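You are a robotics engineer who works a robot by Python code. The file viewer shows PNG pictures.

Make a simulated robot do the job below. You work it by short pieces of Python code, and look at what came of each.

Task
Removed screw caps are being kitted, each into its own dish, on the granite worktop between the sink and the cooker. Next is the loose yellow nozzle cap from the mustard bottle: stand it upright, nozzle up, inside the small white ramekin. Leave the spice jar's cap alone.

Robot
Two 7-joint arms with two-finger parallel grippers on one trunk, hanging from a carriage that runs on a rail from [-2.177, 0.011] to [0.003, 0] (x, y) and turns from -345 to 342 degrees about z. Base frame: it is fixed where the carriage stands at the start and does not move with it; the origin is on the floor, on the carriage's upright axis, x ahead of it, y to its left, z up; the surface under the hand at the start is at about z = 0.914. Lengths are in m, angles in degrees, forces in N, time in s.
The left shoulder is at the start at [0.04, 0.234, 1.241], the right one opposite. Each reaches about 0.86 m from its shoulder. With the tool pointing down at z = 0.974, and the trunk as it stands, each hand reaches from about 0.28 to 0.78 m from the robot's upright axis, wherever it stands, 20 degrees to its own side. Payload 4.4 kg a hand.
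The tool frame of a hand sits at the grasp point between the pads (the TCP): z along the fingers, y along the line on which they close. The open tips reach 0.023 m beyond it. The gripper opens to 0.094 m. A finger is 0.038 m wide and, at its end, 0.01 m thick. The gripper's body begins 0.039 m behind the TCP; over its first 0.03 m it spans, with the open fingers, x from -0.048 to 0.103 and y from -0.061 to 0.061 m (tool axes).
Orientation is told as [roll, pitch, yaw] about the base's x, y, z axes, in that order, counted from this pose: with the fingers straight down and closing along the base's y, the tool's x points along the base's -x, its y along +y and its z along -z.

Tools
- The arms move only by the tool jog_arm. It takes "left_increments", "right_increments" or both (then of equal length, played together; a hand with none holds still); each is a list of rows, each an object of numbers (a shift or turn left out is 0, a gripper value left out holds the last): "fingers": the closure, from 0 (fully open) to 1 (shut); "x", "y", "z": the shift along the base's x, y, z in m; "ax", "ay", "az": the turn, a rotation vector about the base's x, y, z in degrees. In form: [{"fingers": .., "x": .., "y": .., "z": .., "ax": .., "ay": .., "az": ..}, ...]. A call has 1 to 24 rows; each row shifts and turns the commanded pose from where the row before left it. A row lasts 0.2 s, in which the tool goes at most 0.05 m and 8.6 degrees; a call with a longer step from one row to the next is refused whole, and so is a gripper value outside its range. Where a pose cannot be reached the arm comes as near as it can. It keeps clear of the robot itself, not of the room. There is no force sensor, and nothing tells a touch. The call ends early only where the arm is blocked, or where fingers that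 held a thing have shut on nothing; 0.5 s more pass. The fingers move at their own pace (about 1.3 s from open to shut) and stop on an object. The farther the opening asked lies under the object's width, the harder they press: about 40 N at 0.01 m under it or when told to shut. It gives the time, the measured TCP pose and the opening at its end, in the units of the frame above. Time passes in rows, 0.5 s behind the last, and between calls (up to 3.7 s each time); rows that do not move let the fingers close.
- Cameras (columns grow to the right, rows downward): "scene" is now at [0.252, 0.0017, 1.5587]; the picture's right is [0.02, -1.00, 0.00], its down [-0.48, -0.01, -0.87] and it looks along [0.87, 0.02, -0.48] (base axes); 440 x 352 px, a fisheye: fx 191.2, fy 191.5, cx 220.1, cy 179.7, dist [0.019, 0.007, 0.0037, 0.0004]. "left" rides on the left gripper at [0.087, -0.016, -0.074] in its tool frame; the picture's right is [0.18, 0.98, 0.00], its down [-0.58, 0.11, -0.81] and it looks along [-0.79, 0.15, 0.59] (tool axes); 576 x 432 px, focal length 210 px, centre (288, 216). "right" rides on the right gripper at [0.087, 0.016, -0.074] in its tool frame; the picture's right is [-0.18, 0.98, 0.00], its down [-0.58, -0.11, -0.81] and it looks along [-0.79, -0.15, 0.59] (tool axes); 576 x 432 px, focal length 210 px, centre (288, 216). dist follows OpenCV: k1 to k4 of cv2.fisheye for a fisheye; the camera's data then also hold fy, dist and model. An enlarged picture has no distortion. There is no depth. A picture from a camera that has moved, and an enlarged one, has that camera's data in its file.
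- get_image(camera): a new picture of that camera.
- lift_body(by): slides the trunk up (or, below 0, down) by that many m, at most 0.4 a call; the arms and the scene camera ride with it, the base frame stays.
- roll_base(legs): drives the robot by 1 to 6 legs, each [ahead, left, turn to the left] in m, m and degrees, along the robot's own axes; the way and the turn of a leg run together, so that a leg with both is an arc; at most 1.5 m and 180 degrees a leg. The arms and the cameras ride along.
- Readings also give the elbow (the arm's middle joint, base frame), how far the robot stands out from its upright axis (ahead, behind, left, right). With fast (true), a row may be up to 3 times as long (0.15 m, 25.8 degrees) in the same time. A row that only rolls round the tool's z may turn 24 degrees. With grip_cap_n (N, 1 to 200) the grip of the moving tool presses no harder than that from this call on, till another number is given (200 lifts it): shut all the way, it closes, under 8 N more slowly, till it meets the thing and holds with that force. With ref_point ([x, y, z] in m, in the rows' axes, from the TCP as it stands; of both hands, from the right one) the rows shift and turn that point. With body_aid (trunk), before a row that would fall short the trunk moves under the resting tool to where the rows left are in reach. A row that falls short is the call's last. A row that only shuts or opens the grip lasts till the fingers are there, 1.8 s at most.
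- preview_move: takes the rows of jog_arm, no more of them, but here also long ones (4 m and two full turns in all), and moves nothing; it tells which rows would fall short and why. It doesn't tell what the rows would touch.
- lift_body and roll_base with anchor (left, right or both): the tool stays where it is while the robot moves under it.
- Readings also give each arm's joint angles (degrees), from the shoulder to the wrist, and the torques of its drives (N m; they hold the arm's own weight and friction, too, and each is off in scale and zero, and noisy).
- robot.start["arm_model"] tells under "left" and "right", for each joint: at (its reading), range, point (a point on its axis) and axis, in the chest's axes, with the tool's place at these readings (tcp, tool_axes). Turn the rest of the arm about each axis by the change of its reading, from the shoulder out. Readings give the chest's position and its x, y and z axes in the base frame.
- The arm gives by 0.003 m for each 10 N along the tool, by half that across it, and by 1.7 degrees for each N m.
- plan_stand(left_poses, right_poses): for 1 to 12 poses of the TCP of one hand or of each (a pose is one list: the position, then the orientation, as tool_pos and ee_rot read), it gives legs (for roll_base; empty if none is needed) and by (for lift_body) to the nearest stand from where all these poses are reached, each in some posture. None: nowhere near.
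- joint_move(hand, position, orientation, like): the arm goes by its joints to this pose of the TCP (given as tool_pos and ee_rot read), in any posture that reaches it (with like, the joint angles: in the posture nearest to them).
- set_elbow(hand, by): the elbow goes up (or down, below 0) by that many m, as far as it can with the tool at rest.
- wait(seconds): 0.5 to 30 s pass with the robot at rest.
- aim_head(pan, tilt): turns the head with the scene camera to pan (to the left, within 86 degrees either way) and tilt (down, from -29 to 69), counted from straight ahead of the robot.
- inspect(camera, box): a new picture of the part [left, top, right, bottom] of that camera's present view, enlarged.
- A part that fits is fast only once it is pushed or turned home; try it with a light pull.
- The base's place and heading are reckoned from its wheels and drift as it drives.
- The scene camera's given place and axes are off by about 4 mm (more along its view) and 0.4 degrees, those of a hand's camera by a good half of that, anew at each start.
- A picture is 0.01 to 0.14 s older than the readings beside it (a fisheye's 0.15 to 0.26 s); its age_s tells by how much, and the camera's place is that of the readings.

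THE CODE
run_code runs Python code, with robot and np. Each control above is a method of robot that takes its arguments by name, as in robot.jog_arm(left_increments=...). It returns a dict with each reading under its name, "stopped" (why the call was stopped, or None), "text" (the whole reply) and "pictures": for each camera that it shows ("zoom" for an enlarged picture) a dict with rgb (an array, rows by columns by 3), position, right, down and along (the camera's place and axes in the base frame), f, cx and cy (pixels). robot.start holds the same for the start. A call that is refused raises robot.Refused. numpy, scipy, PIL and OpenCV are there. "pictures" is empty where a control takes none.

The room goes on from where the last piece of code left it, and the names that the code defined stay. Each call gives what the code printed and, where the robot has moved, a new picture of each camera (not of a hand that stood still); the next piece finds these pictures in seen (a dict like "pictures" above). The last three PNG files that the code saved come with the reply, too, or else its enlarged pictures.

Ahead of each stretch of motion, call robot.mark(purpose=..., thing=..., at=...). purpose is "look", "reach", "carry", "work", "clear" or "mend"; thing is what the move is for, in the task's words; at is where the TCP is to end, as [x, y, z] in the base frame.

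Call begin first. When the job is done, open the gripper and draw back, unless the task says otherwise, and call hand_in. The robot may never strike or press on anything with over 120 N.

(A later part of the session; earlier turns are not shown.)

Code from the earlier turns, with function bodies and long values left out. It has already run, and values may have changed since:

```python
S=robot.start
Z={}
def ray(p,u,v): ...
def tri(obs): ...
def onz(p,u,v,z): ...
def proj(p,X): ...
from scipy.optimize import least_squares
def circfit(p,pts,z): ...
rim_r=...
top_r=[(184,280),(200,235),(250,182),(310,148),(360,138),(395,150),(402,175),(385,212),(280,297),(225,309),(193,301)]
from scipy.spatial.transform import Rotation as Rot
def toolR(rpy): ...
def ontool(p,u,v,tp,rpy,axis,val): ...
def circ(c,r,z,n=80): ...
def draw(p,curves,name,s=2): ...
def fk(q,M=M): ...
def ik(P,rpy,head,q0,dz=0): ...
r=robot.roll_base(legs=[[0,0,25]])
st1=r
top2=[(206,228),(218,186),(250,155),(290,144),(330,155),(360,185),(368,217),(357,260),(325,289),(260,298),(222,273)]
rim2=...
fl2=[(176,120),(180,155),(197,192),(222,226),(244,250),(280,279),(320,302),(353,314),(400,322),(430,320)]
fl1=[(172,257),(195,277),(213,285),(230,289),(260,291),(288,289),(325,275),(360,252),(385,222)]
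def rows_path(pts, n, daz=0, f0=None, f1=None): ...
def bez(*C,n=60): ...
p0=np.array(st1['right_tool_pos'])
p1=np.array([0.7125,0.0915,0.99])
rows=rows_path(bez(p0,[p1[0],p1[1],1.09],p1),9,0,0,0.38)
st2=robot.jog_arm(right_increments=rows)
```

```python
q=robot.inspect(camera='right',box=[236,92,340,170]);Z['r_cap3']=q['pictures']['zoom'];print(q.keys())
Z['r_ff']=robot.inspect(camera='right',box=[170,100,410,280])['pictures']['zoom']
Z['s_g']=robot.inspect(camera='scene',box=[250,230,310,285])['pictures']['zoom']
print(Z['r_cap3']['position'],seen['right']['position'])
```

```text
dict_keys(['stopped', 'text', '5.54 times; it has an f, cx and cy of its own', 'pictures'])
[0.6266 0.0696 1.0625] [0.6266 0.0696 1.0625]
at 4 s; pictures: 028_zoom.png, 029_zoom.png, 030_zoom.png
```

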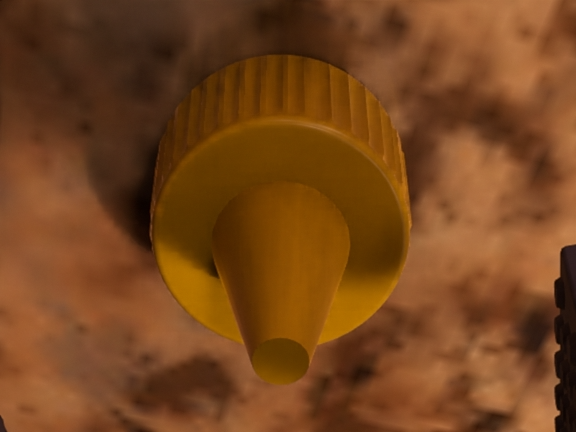

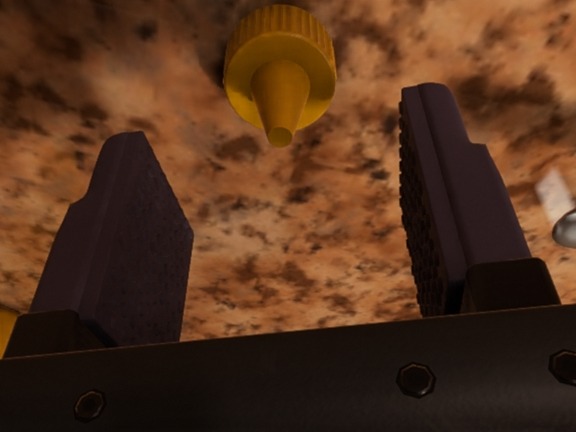

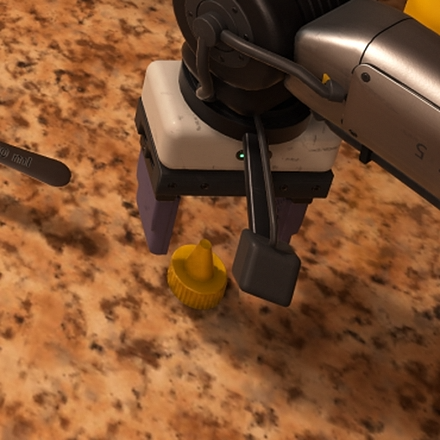

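```python
def corr(p,c):
    A=np.c_[p['right'],p['down'],p['along']];U,_,V=np.linalg.svd(A);A=U@V
    B=A@Rot.from_rotvec(np.radians(c[3:6])).as_matrix()
    q=dict(p);q['position']=p['position']+A@c[:3];q['right'],q['down'],q['along']=B.T
    return q
top3=[(154,232),(165,183),(205,138),(280,116),(350,134),(395,180),(410,235),(395,287),(360,325),(325,342),(238,343),(195,320),(165,280)]
bot3=[(183,100),(215,73),(250,58),(285,54),(320,60),(355,78),(382,105)]
bot2=[(225,135),(250,114),(288,106),(320,113),(345,133)]
botr1=[(175,112),(220,77),(290,60),(340,67),(380,90)]
def pl(k,pts,cx,cy,r,z,c,sig):
    p=corr(Z[k],c);return [(np.linalg.norm(onz(p,u,v,z)[:2]-[cx,cy])-r)/sig for u,v in pts]
pads=[('r_f1',st1,(322,53),1,-1),('r_f1',st1,(420,201),-1,-1),('r_f2',S,(139,36),1,1),('r_f2',S,(116,200),-1,1),
      ('r_ff',st2,(143,131.5),1,-1),('r_ff',st2,(194,235),-1,-1),('r_ff',st2,(402,88),1,1)]
extra=[]
def res(x):
    c=x[:6];cx,cy,r,zt,h,H=x[6:12];rx,ry,rr,rz,fr,fz=x[12:18];w,tz=x[18:20]
    R=list(c[:3]/0.0025)+list(c[3:]/0.25)+[(zt-0.914)/0.003,(w-0.0187)/0.0005,(tz-0.0227)/0.0005]
    for k,uv,s in (('r_cap',(368.5,286.5),.0015),('r_cap2',(292.5,290),.0008),('r_cap3',(280,361),.0004)):
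        o,d=ray(corr(Z[k],c),*uv);R+=list(np.cross(np.array([cx,cy,zt+H])-o,d)/s)
    R+=pl('r_cap',top_r,cx,cy,r,zt+h,c,.003)+pl('r_cap2',top2,cx,cy,r,zt+h,c,.0015)+pl('r_cap3',top3,cx,cy,r,zt+h,c,.0008)
    R+=pl('r_cap3',bot3,cx,cy,r,zt,c,.0008)+pl('r_cap2',bot2,cx,cy,r,zt,c,.0015)
    R+=pl('r_ram',rim_r,rx,ry,rr,rz,c,.003)+pl('r_ram2',rim2,rx,ry,rr,rz,c,.003)+pl('r_ram',fl1,rx,ry,fr,fz,c,.002)+pl('r_ram2',fl2,rx,ry,fr,fz,c,.002)
    for k,st,uv,sx,sy in pads:
        X=np.array(st['right_tool_pos'])+toolR(st['right_ee_rot'])@[sx*w,sy*st['right_finger_gap']/2,tz]
        o,d=ray(corr(Z[k],c),*uv);R+=list(np.cross(X-o,d)/0.0004)
    for f in extra: R+=f(x)
    return np.array(R)
x0=np.r_[np.zeros(6),.713,.0915,.0167,.914,.014,.039,.762,-.187,.045,.96,.038,.922,.0187,.0227]
B=least_squares(res,x0,x_scale=np.r_[[.001]*3,[.1]*3,[.001]*14]);x=B.x
sd=np.sqrt(np.diag(np.linalg.inv(B.jac.T@B.jac)))
np.set_printoptions(suppress=True,precision=4)
print(B.cost,x[:6],x[6:12],x[12:18],x[18:],sd,sep='\n')
pc=corr(Z['r_ff'],x[:6])
for uv in [(402,88),(448,88),(468,142),(486,145),(531,257),(543,261),(107,138),(87,195),(70,204),(30,311)]:
    print(uv,ontool(pc,*uv,st2['right_tool_pos'],st2['right_ee_rot'],0,0.018))
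```

```text
42.65549833618514
[ 0.0014  0.0034  0.0004  0.4402 -0.137   0.282 ]
[0.7135 0.0924 0.0168 0.9124 0.0156 0.0398]
[ 0.7636 -0.186   0.0449  0.9574  0.0386  0.9198]
[0.0186 0.0228]
[0.0003 0.0005 0.0006 0.1063 0.125  0.0835 0.0011 0.0004 0.0003 0.002
 0.001  0.0011 0.0015 0.001  0.0006 0.0017 0.0018 0.0028 0.0002 0.0005]
(402, 88) [0.018  0.0303 0.0255]
(448, 88) [0.018  0.0395 0.0228]
(468, 142) [0.018  0.0399 0.0048]
(486, 145) [0.018  0.0428 0.0032]
(531, 257) [ 0.018   0.0433 -0.0241]
(543, 261) [ 0.018   0.0447 -0.0251]
(107, 138) [ 0.018  -0.0391  0.025 ]
(87, 195) [ 0.018  -0.0394  0.0058]
(70, 204) [ 0.018  -0.0428  0.0037]
(30, 311) [ 0.018  -0.0432 -0.0236]
at 4 s; pictures: none, as the robot has not moved
```

```python
p0=np.array(st2['right_tool_pos']);p1=np.array([0.7135,0.0924,0.9415])
rows=rows_path([p0,p1],4)
robot.mark(purpose='reach',thing='yellow nozzle cap',at=p1.tolist())
st3=robot.jog_arm(right_increments=rows+[dict(fingers=1.0)],grip_cap_n=15);print(st3['text'])
Z['r_cap4']=robot.inspect(camera='right',box=[210,130,370,250])['pictures']['zoom']
Z['s_g2']=robot.inspect(camera='scene',box=[250,235,310,290])['pictures']['zoom']
```

```text
time_s: 7.5
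left_tool_pos: [0.4227, 0.446, 1.2346]
left_ee_rot: [0.0, 0.0, 25.1]
left_finger_gap: 0.0942
left_joint angles: [101.4, 38.5, -82.4, 86.4, -81.7, 105.2, -130.3]
left_joint torques: [22.93, -0.61, 7.16, -1.53, 0.31, 0.0, 0.11]
left_elbow: [0.126, 0.5481, 1.3055]
right_tool_pos: [0.7148, 0.0919, 0.9413]
right_ee_rot: [0.2, -0.2, 24.9]
right_finger_gap: 0.0328
right_joint angles: [76.4, 22.1, -86.3, 50.6, -98.9, 80.7, -151.1]
right_joint torques: [22.07, 0.46, 5.91, 0.47, -0.22, -0.26, 0.1]
right_elbow: [0.4972, -0.1453, 1.1607]
right joints allow a turn about the tool's z of: [330.0, -20.0]
trunk travel left (down, up): [-0.458, 0.312]
robot x, y, heading: [0.0021, 0.0006, 25.0]
stands out: [0.738, 0.094, 0.518, 0.417]
chest position: [0.0003, 0.0006, 1.2407]
chest axes: [[0.906, 0.4234, 0.0], [-0.4234, 0.906, 0.0], [0.0, 0.0, 1.0]]
head pan, tilt: [1.0, 29.0]
at 7 s; pictures: scene, right, 032_zoom.png, 033_zoom.png
```

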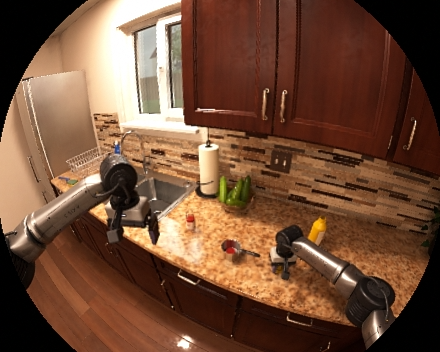

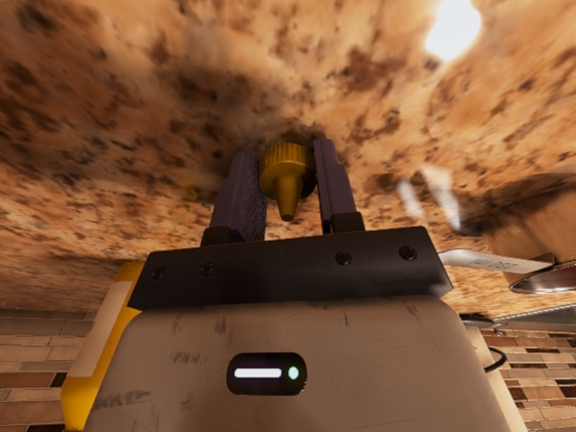

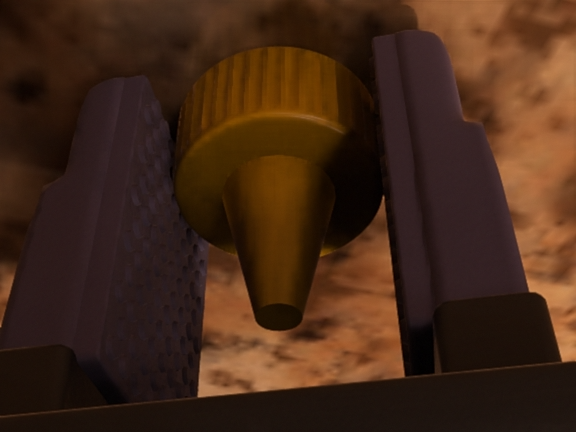

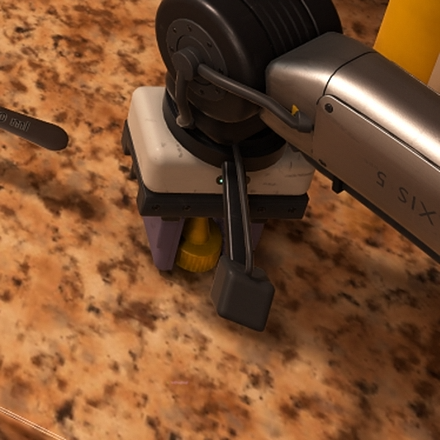

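```python
p0=np.array(st3['right_tool_pos']);p1=np.array([0.7625,-0.186,1.003])
path=bez(p0,[p0[0],p0[1],1.07],[p1[0],p1[1],1.075],p1)
rows=rows_path(path,13,-20)
print(robot.preview_move(right_increments=rows)['text'], max(np.linalg.norm([r['x'],r['y'],r['z']]) for r in rows))
robot.mark(purpose='carry',thing='yellow nozzle cap',at=[0.7625,-0.186,0.95])
st4=robot.jog_arm(right_increments=rows);print(st4['text'])
Z['r_ram3']=robot.inspect(camera='right',box=[170,70,410,250])['pictures']['zoom']
Z['r_cap5']=robot.inspect(camera='right',box=[210,130,370,250])['pictures']['zoom']
Z['s_g3']=robot.inspect(camera='scene',box=[320,240,380,295])['pictures']['zoom']
```

```text
every row is in reach 0.04258016088072289
time_s: 10.8
left_tool_pos: [0.4227, 0.446, 1.2346]
left_ee_rot: [0.0, 0.0, 25.1]
left_finger_gap: 0.0942
left_joint angles: [101.4, 38.5, -82.4, 86.4, -81.7, 105.2, -130.3]
left_joint torques: [23.02, -0.92, 7.8, -1.75, 0.22, -0.04, 0.09]
left_elbow: [0.126, 0.5481, 1.3055]
right_tool_pos: [0.7624, -0.1849, 1.0024]
right_ee_rot: [0.1, -0.1, 5.1]
right_finger_gap: 0.0328
right_joint angles: [78.5, 53.0, -82.8, 63.0, -95.3, 85.0, -150.3]
right_joint torques: [17.71, 3.95, 8.11, -0.06, -0.32, -0.23, 0.06]
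right_elbow: [0.4765, -0.3445, 1.195]
right joints allow a turn about the tool's z of: [320.0, -20.0]
trunk travel left (down, up): [-0.458, 0.312]
robot x, y, heading: [0.0021, 0.0006, 25.0]
stands out: [0.662, 0.094, 0.518, 0.584]
chest position: [0.0004, 0.0007, 1.2407]
chest axes: [[0.906, 0.4234, 0.0001], [-0.4234, 0.906, 0.0001], [-0.0001, -0.0001, 1.0]]
head pan, tilt: [1.0, 29.0]
at 11 s; pictures: scene, right, 037_zoom.png, 038_zoom.png, 039_zoom.png
```

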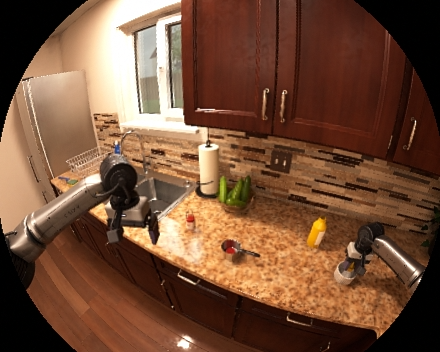

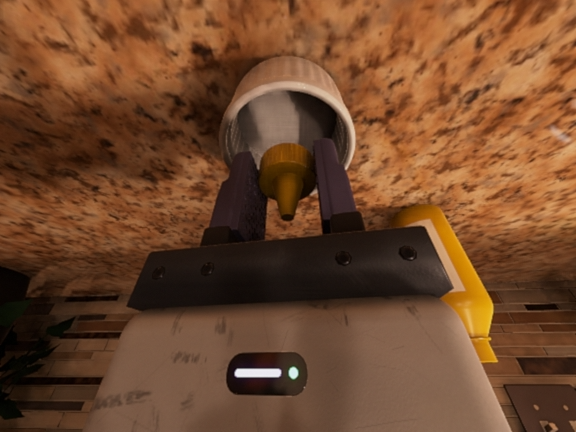

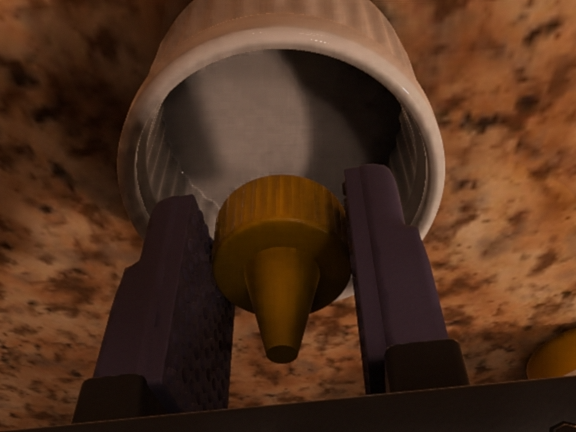

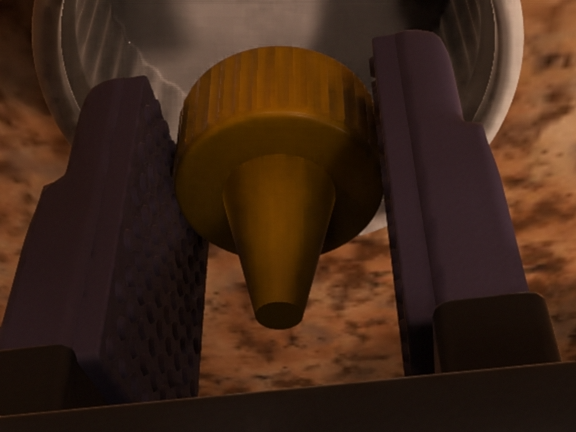

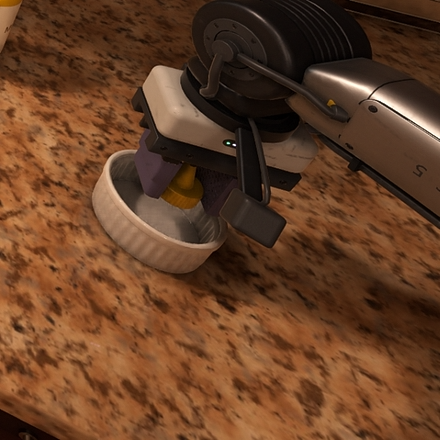

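```python
Z['r_ram4']=robot.inspect(camera='right',box=[200,50,376,182])['pictures']['zoom']
pc=corr(Z['r_ram4'],x[:6]);c=x[12:14]
def bright(p,g=0.7):
    q=dict(p);q['rgb']=(255*(p['rgb']/255.)**g).astype(np.uint8);return q
draw(bright(pc),[],'a.png')
draw(bright(pc),[circ(c,x[14],x[15]),circ(c,x[16],x[17]),circ(c,.040,.9124)],'b.png')
rim3=[(117,160),(127,115),(155,72),(205,41),(270,26),(330,33),(385,58),(425,103),(443,150),(444,185),(435,215),(122,197),(135,225),(345,297)]
for z in (0.955,0.9575,0.96): print(z,circfit(corr(Z['r_ram3'],x[:6]),rim3,z))
```

```text
0.955 (array([ 0.768 , -0.1853,  0.0463]), np.float64(0.0008))
0.9575 (array([ 0.7661, -0.1851,  0.0454]), np.float64(0.0008))
0.96 (array([ 0.7642, -0.185 ,  0.0444]), np.float64(0.0008))
at 11 s; pictures: a.png, b.png
```

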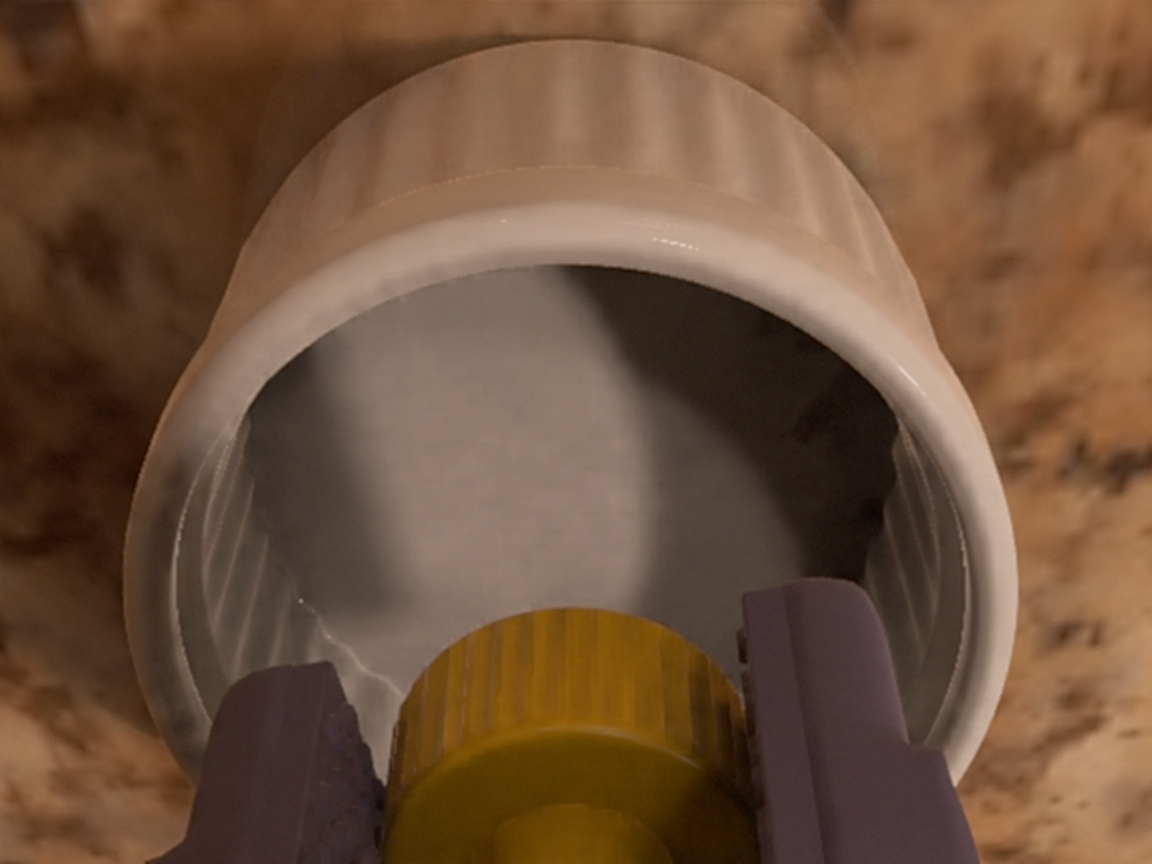

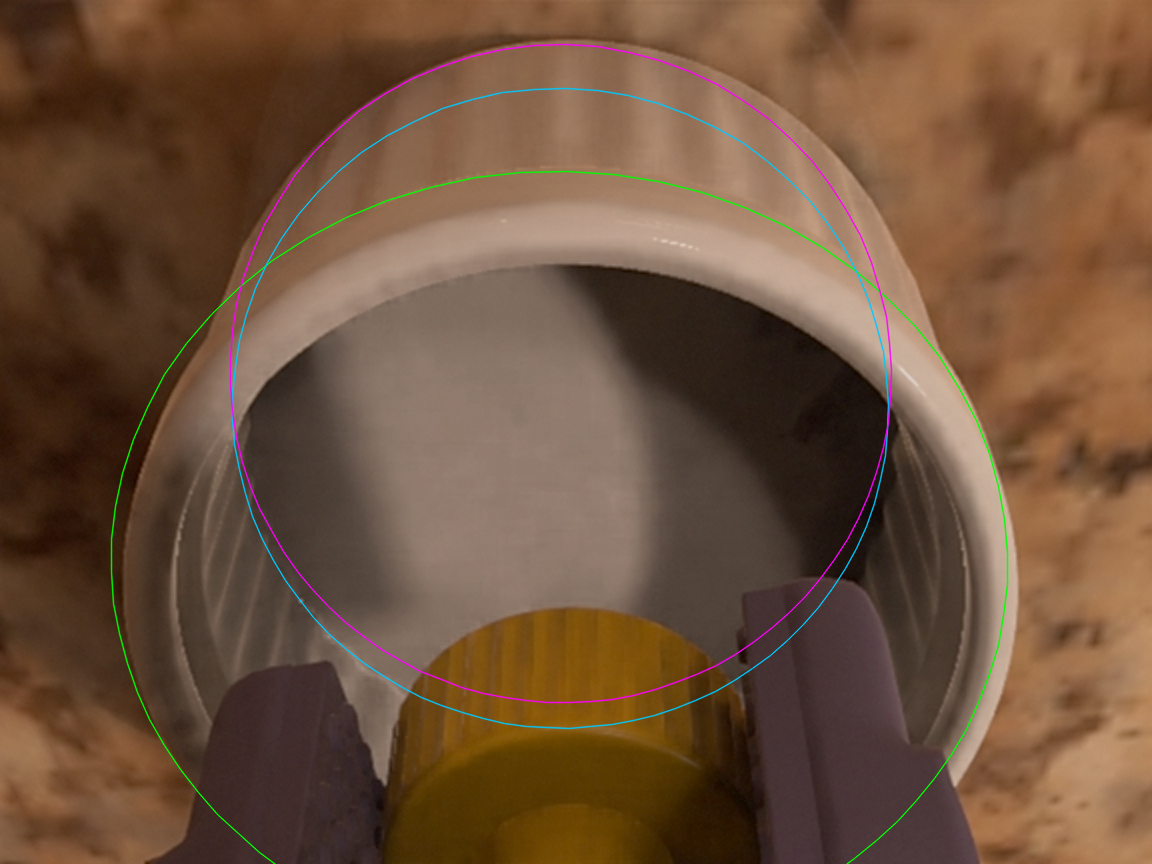

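```python
h2=lambda L:[(u/2,v/2) for u,v in L]
fl4=h2([(247,450),(255,500),(272,550),(300,600),(330,636),(365,672),(400,692),(897,440),(893,485),(882,525),(866,570)])
base4=h2([(300,160),(370,100),(450,60),(570,39),(680,58),(770,108),(840,175)])
in4=h2([(265,385),(330,330),(420,287),(560,264),(680,278),(780,318),(860,372),(893,408),(174,580),(969,600)])
def ex(x):
    c=x[:6];rx,ry,rr,rz,fr,fz=x[12:18];cx,cy,r,zt,h,H=x[6:12]
    R=pl('r_ram3',rim3,rx,ry,rr,rz,c,.0015)+pl('r_ram4',fl4,rx,ry,fr,fz,c,.001)
    o,d=ray(corr(Z['r_cap4'],c),278.5,317);R+=list(np.cross(np.array([cx,cy,zt+H])-o,d)/.0007)
    return R
extra=[ex]
B=least_squares(res,x,x_scale=np.r_[[.001]*3,[.1]*3,[.001]*14],loss='soft_l1');x=B.x
sd=np.sqrt(np.diag(np.linalg.inv(B.jac.T@B.jac)))
print(B.cost,x[:6],x[6:12],x[12:18],x[18:],sd,sep='\n')
pc=corr(Z['r_ram4'],x[:6])
for z in (.917,.919,.921,.923,.925):print('floor',z,circfit(pc,fl4,z),circfit(corr(Z['r_ram'],x[:6]),fl1,z),circfit(corr(Z['r_ram2'],x[:6]),fl2,z))
for z in (.914,.916,.918):print('base',z,circfit(pc,base4,z))
for z in (.958,.96,.962):print('inner',z,circfit(pc,in4,z))
```

```text
26.766288890219045
[ 0.001   0.0035 -0.0002  0.2395  0.0626  0.1136]
[0.713  0.0923 0.0167 0.9142 0.0154 0.0399]
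[ 0.7652 -0.185   0.045   0.9587  0.0389  0.9207]
[0.0186 0.0228]
[0.0003 0.0005 0.0007 0.0964 0.1008 0.0856 0.0011 0.0004 0.0003 0.0019
 0.001  0.0012 0.0013 0.0004 0.0005 0.0016 0.0007 0.0022 0.0003 0.0005]
floor 0.917 (array([ 0.7682, -0.185 ,  0.0397]), np.float64(0.0003)) (array([ 0.7677, -0.1851,  0.0389]), np.float64(0.0003)) (array([ 0.7677, -0.1876,  0.0391]), np.float64(0.0003))
floor 0.919 (array([ 0.7671, -0.1849,  0.0393]), np.float64(0.0003)) (array([ 0.7661, -0.1853,  0.0386]), np.float64(0.0003)) (array([ 0.7664, -0.1864,  0.0389]), np.float64(0.0003))
floor 0.921 (array([ 0.7659, -0.1848,  0.0388]), np.float64(0.0003)) (array([ 0.7646, -0.1855,  0.0384]), np.float64(0.0003)) (array([ 0.7651, -0.1853,  0.0386]), np.float64(0.0003))
floor 0.923 (array([ 0.7648, -0.1847,  0.0383]), np.float64(0.0003)) (array([ 0.763 , -0.1857,  0.0382]), np.float64(0.0003)) (array([ 0.7639, -0.1841,  0.0384]), np.float64(0.0003))
floor 0.925 (array([ 0.7636, -0.1846,  0.0378]), np.float64(0.0003)) (array([ 0.7615, -0.1859,  0.038 ]), np.float64(0.0003)) (array([ 0.7626, -0.183 ,  0.0382]), np.float64(0.0003))
base 0.914 (array([ 0.7649, -0.1855,  0.0418]), np.float64(0.0001))
base 0.916 (array([ 0.7638, -0.1854,  0.0413]), np.float64(0.0001))
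base 0.918 (array([ 0.7627, -0.1853,  0.0408]), np.float64(0.0001))
inner 0.958 (array([ 0.7661, -0.1852,  0.0407]), np.float64(0.0002))
inner 0.96 (array([ 0.7646, -0.1851,  0.0401]), np.float64(0.0002))
inner 0.962 (array([ 0.7631, -0.1849,  0.0394]), np.float64(0.0002))
at 11 s; pictures: none, as the robot has not moved
```

```python
p0=np.array(st4['right_tool_pos']);p1=np.array([0.7648,-0.185,0.948])
rows=rows_path(bez(p0,[p1[0],p1[1],0.995],[p1[0],p1[1],0.985],p1),7)
robot.mark(purpose='carry',thing='yellow nozzle cap',at=p1.tolist())
st5=robot.jog_arm(right_increments=rows);print(st5['text'])
Z['r_ram5']=robot.inspect(camera='right',box=[150,80,430,290])['pictures']['zoom']
Z['r_cap6']=robot.inspect(camera='right',box=[210,130,370,250])['pictures']['zoom']
Z['s_g4']=robot.inspect(camera='scene',box=[320,240,380,295])['pictures']['zoom']
```

```text
time_s: 12.6
left_tool_pos: [0.4227, 0.4459, 1.2346]
left_ee_rot: [0.0, 0.0, 25.1]
left_finger_gap: 0.0942
left_joint angles: [101.4, 38.5, -82.4, 86.4, -81.7, 105.2, -130.3]
left_joint torques: [22.73, -0.55, 7.96, -1.69, 0.24, -0.1, 0.13]
left_elbow: [0.126, 0.5481, 1.3055]
right_tool_pos: [0.7644, -0.1861, 0.9497]
right_ee_rot: [0.0, 0.0, 5.0]
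right_finger_gap: 0.0328
right_joint angles: [73.9, 50.7, -83.2, 58.5, -95.7, 79.7, -152.2]
right_joint torques: [17.13, 3.53, 6.9, 0.33, -0.19, -0.31, 0.08]
right_elbow: [0.4781, -0.3327, 1.1726]
right joints allow a turn about the tool's z of: [320.0, -20.0]
trunk travel left (down, up): [-0.458, 0.312]
robot x, y, heading: [0.0021, 0.0006, 25.0]
stands out: [0.664, 0.094, 0.518, 0.574]
chest position: [0.0003, 0.0006, 1.2407]
chest axes: [[0.906, 0.4233, 0.0], [-0.4233, 0.906, 0.0], [0.0, 0.0, 1.0]]
head pan, tilt: [1.0, 29.0]
at 13 s; pictures: scene, right, 043_zoom.png, 044_zoom.png, 045_zoom.png
```

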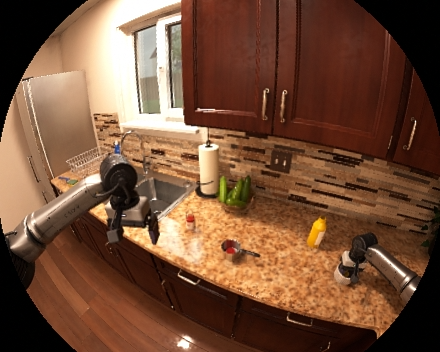

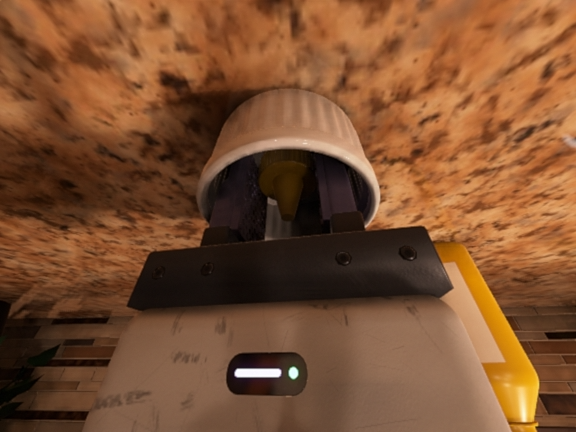

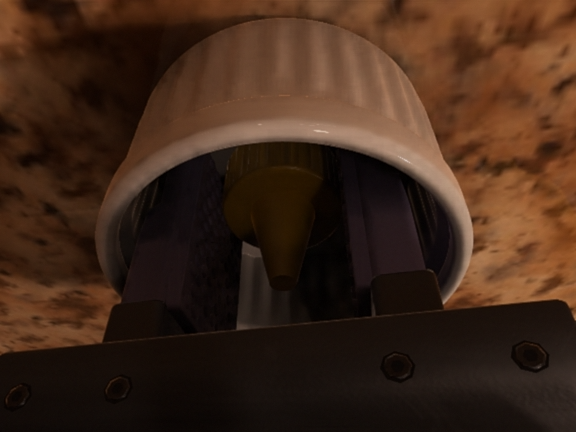

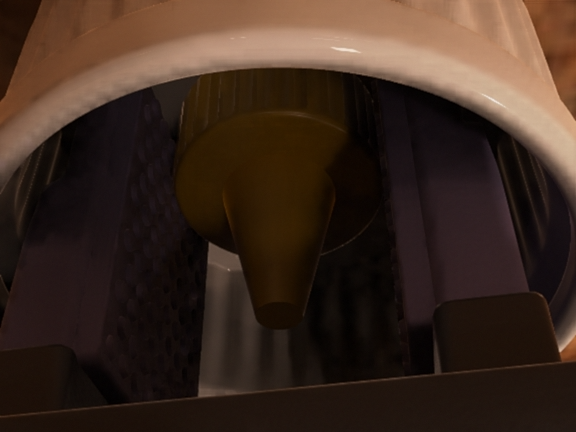

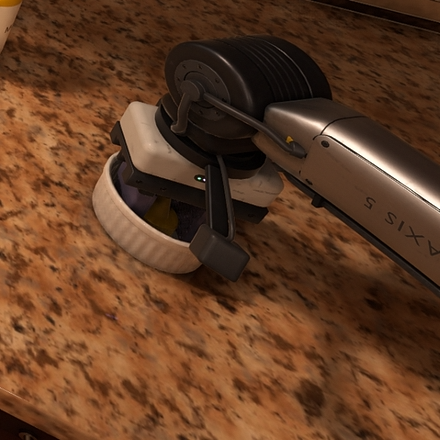

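```python
pc=corr(Z['r_ram5'],x[:6]);p6=corr(Z['r_cap6'],x[:6])
rim5=[(95,240),(102,205),(130,168),(190,134),(280,118),(360,128),(425,160),(460,195),(473,238),(465,272),(448,297),(102,268),(118,293)]
base5=[(165,72),(195,44),(235,24),(285,17),(335,26),(375,47),(402,74)]
for z in (.957,.9587,.960):print('rim',z,circfit(pc,rim5,z))
for z in (.912,.914,.916):print('base',z,circfit(pc,base5,z))
for z in (.919,.921,.923):
    P=onz(p6,228,269,z);print('floor',z,P,np.linalg.norm(P[:2]-x[12:14]))
c=x[12:14]
draw(bright(pc,.55),[circ(c,x[14],x[15]),circ(c,x[16],x[17]),circ(c,.0418,.914)],'a.png')
draw(bright(p6,.5),[],'b.png')
print(Z['r_cap4']['position']-st3['right_tool_pos'],Z['r_cap6']['position']-st5['right_tool_pos'])
```

```text
rim 0.957 (array([ 0.7697, -0.1864,  0.0471]), np.float64(0.0004))
rim 0.9587 (array([ 0.7675, -0.1861,  0.0459]), np.float64(0.0004))
rim 0.96 (array([ 0.7657, -0.186 ,  0.045 ]), np.float64(0.0003))
base 0.912 (array([ 0.768 , -0.1865,  0.0434]), np.float64(0.0001))
base 0.914 (array([ 0.7664, -0.1863,  0.0426]), np.float64(0.0001))
base 0.916 (array([ 0.7648, -0.1862,  0.0418]), np.float64(0.0001))
floor 0.919 [ 0.806  -0.2016  0.919 ] 0.04407805943385585
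floor 0.921 [ 0.8036 -0.2012  0.921 ] 0.04169209728925887
floor 0.923 [ 0.8012 -0.2007  0.923 ] 0.03931256506614891
[-0.0863 -0.022   0.0731] [-0.0877  0.0076  0.0726]
at 13 s; pictures: a.png, b.png
```

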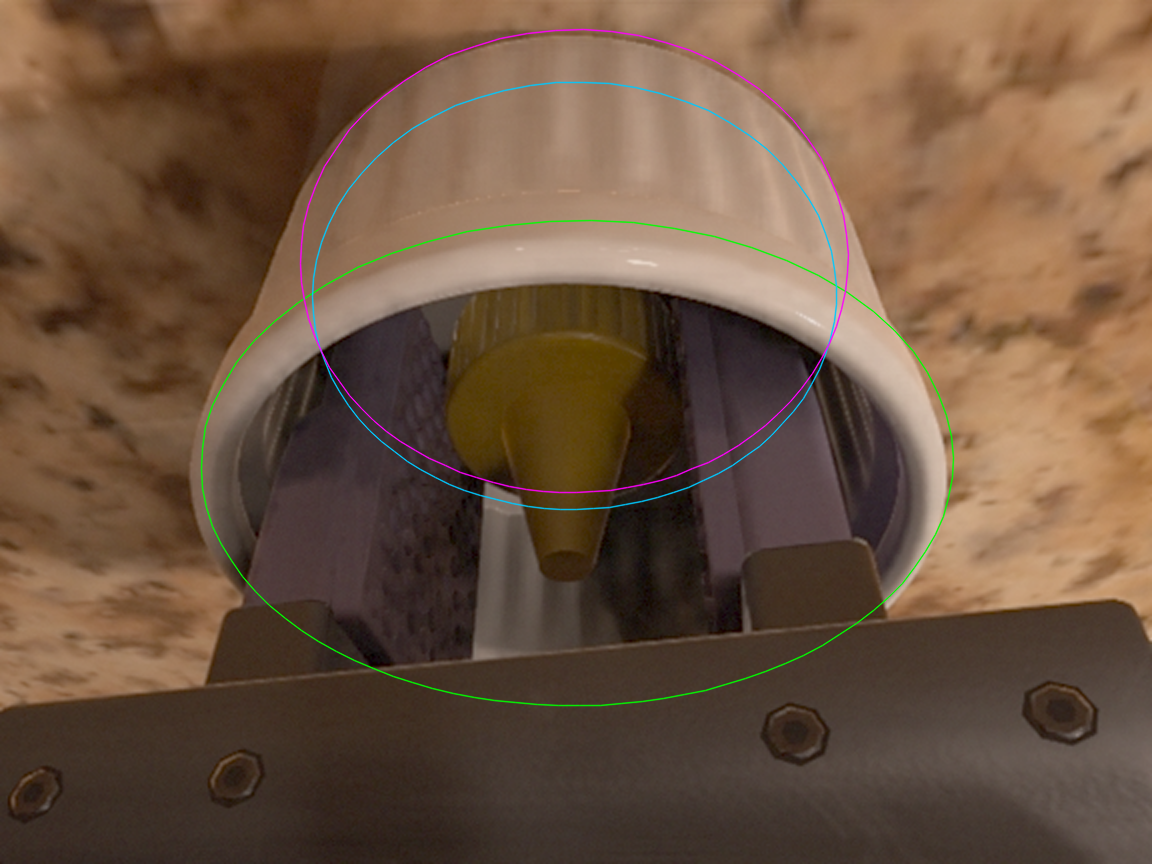

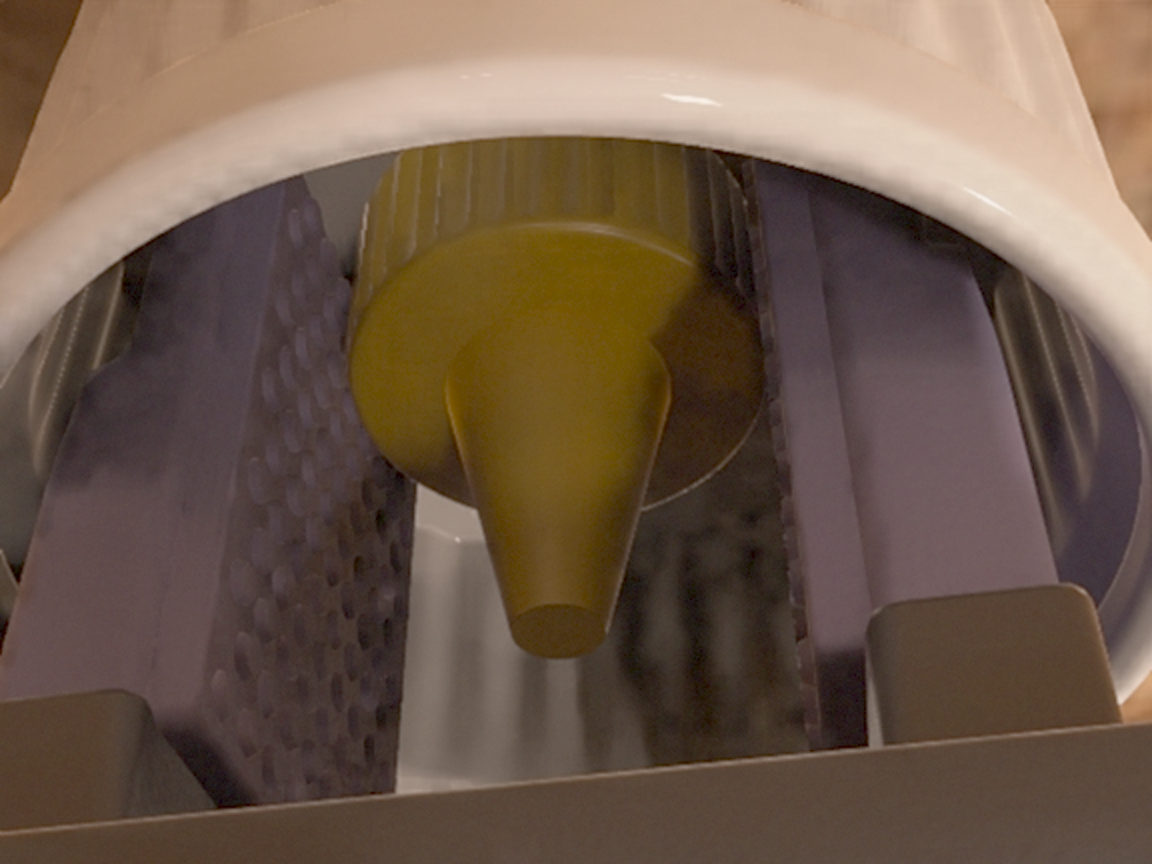

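```python
robot.mark(purpose='clear',thing='yellow nozzle cap',at=[0.765,-0.185,0.947])
st6=robot.jog_arm(right_increments=[dict(x=0.0006,z=-0.001),dict(fingers=0.60)])
print({k:st6[k] for k in ('stopped','right_tool_pos','right_ee_rot','right_finger_gap','right_joint torques')})
Z['r_cap7']=robot.inspect(camera='right',box=[210,130,370,250])['pictures']['zoom']
Z['r_ram6']=robot.inspect(camera='right',box=[150,80,430,290])['pictures']['zoom']
draw(bright(Z['r_cap7'],.5),[],'a.png');draw(bright(Z['r_ram6'],.55),[],'b.png')
```

```text
{'stopped': None, 'right_tool_pos': [0.7636, -0.186, 0.9485], 'right_ee_rot': [0.0, -0.1, 5.0], 'right_finger_gap': 0.0376, 'right_joint torques': [17.53, 3.38, 6.53, 0.5, -0.17, -0.24, -0.01]}
at 14 s; pictures: scene, right, a.png, b.png
```

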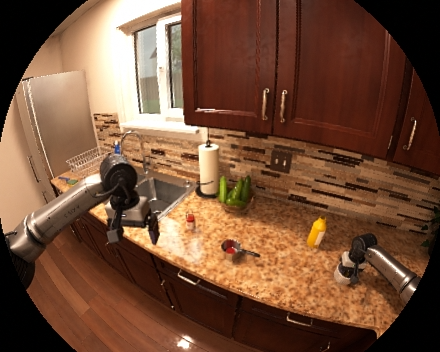

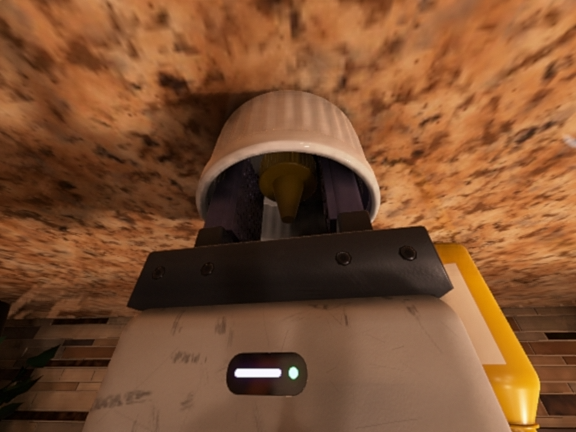

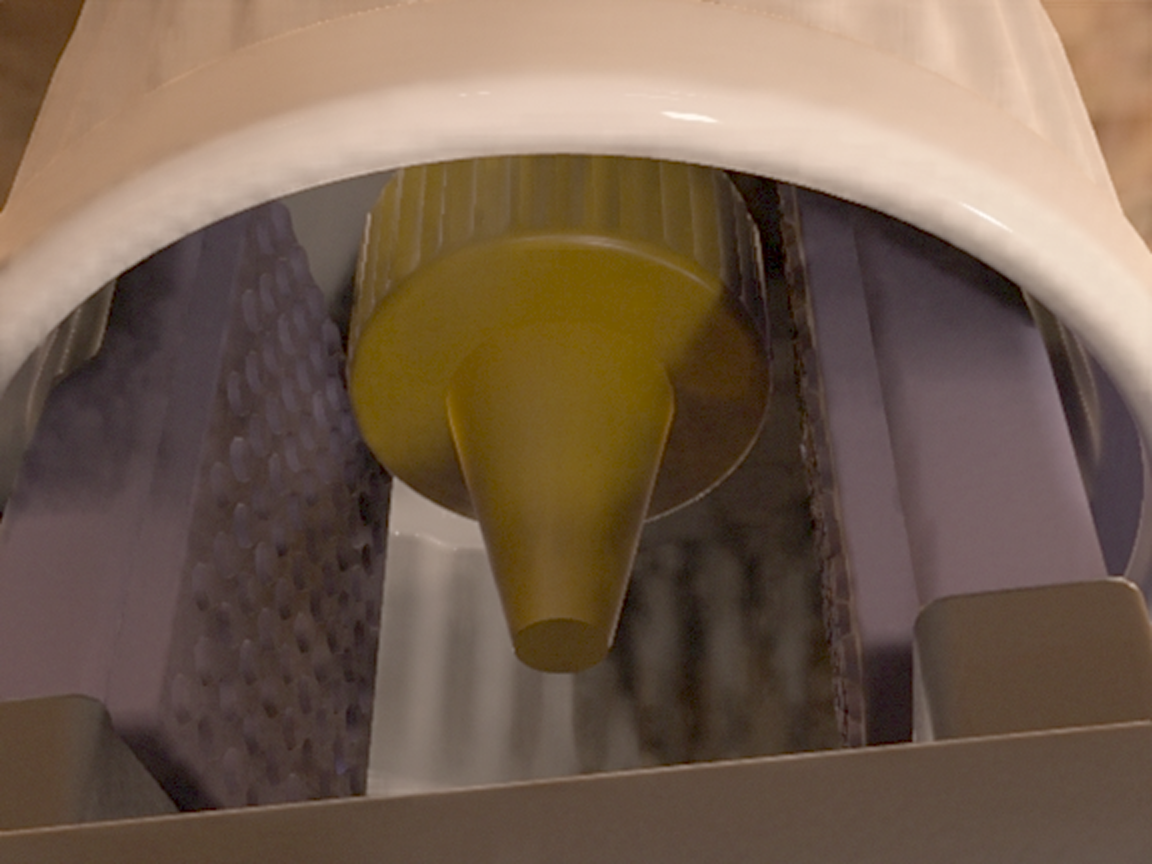

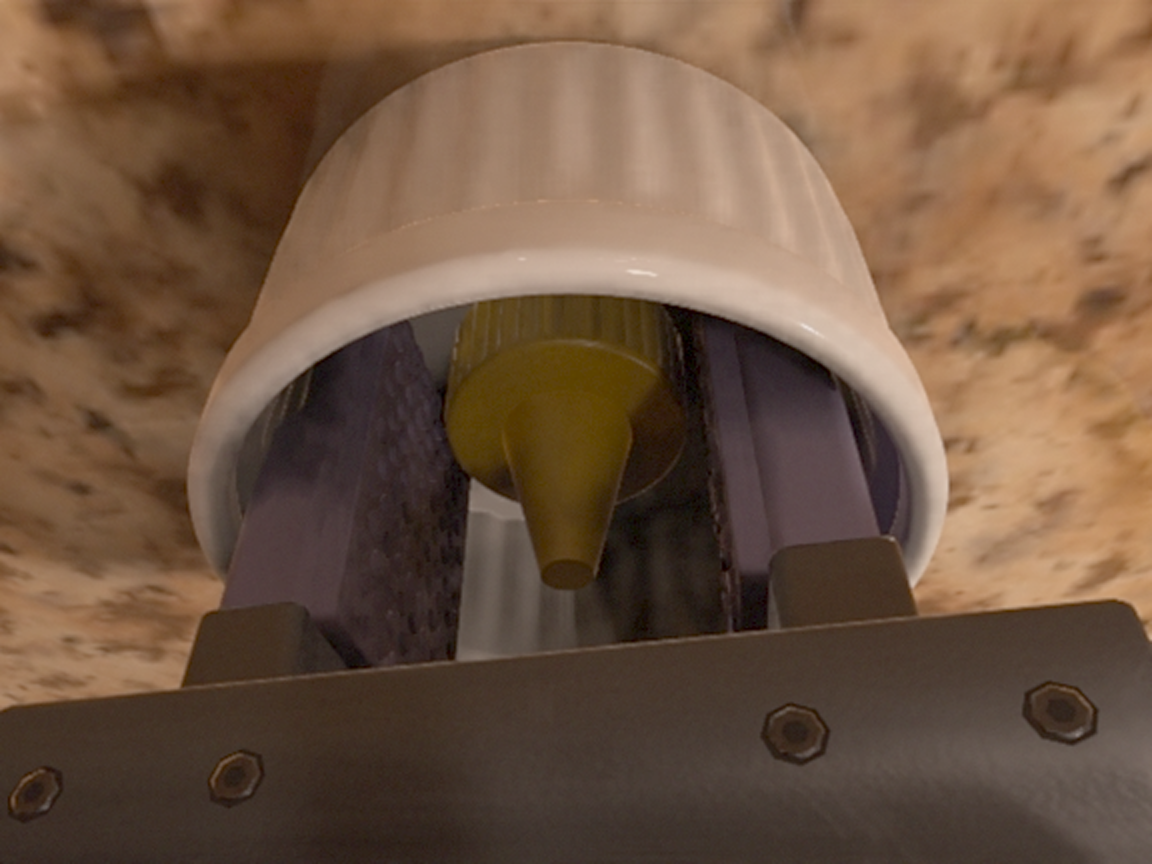

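```python
rows=[dict(z=0.005),dict(z=0.012),dict(z=0.018),dict(z=0.024),dict(z=0.03,x=-0.004),
      dict(z=0.032,x=-0.014,y=-0.004,fingers=0.3),dict(z=0.028,x=-0.024,y=-0.007,fingers=0.0),dict(z=0.02,x=-0.026,y=-0.008),dict(z=0.01,x=-0.018,y=-0.005),dict(z=0.003,x=-0.007,y=-0.002)]
end=np.array(st6['right_tool_pos'])+[sum(r.get(k,0) for r in rows) for k in 'xyz']
print(robot.preview_move(right_increments=rows)['text'])
robot.mark(purpose='clear',thing='yellow nozzle cap',at=end.tolist())
st7=robot.jog_arm(right_increments=rows)
print({k:st7[k] for k in ('stopped','right_tool_pos','right_ee_rot','right_finger_gap')})
Z['r_end']=robot.inspect(camera='right',box=[240,85,400,205])['pictures']['zoom']
Z['s_end']=robot.inspect(camera='scene',box=[320,240,380,295])['pictures']['zoom']
Z['s_all']=robot.inspect(camera='scene',box=[175,180,365,300])['pictures']['zoom']
```

```text
every row is in reach
{'stopped': None, 'right_tool_pos': [0.6704, -0.2114, 1.1297], 'right_ee_rot': [-0.1, -0.1, 4.9], 'right_finger_gap': 0.0938}
at 16 s; pictures: scene, right, 053_zoom.png, 054_zoom.png, 055_zoom.png
```

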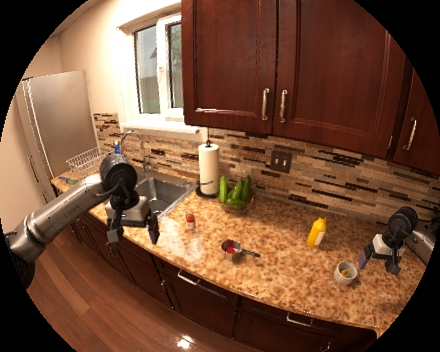

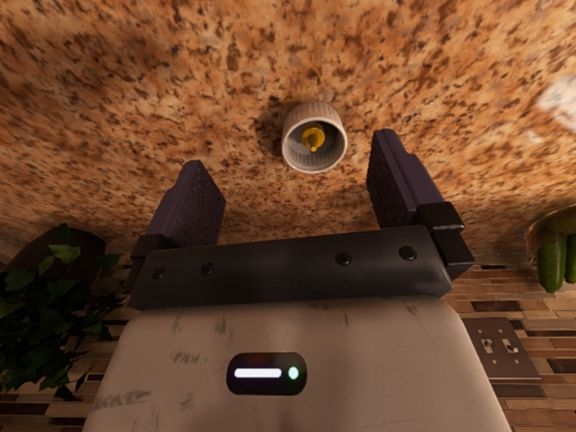

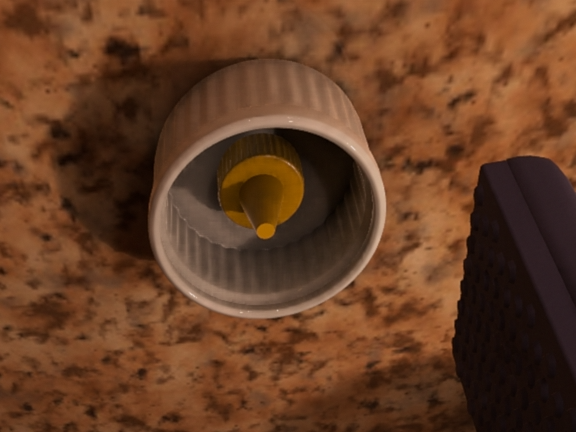

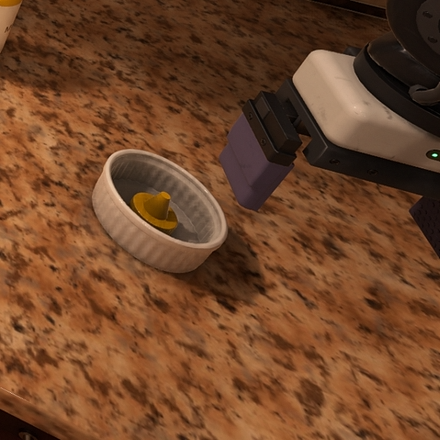

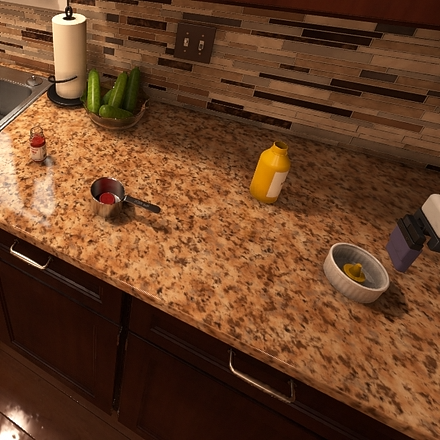

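Request:
hand_in()

```text
Handed in.
```

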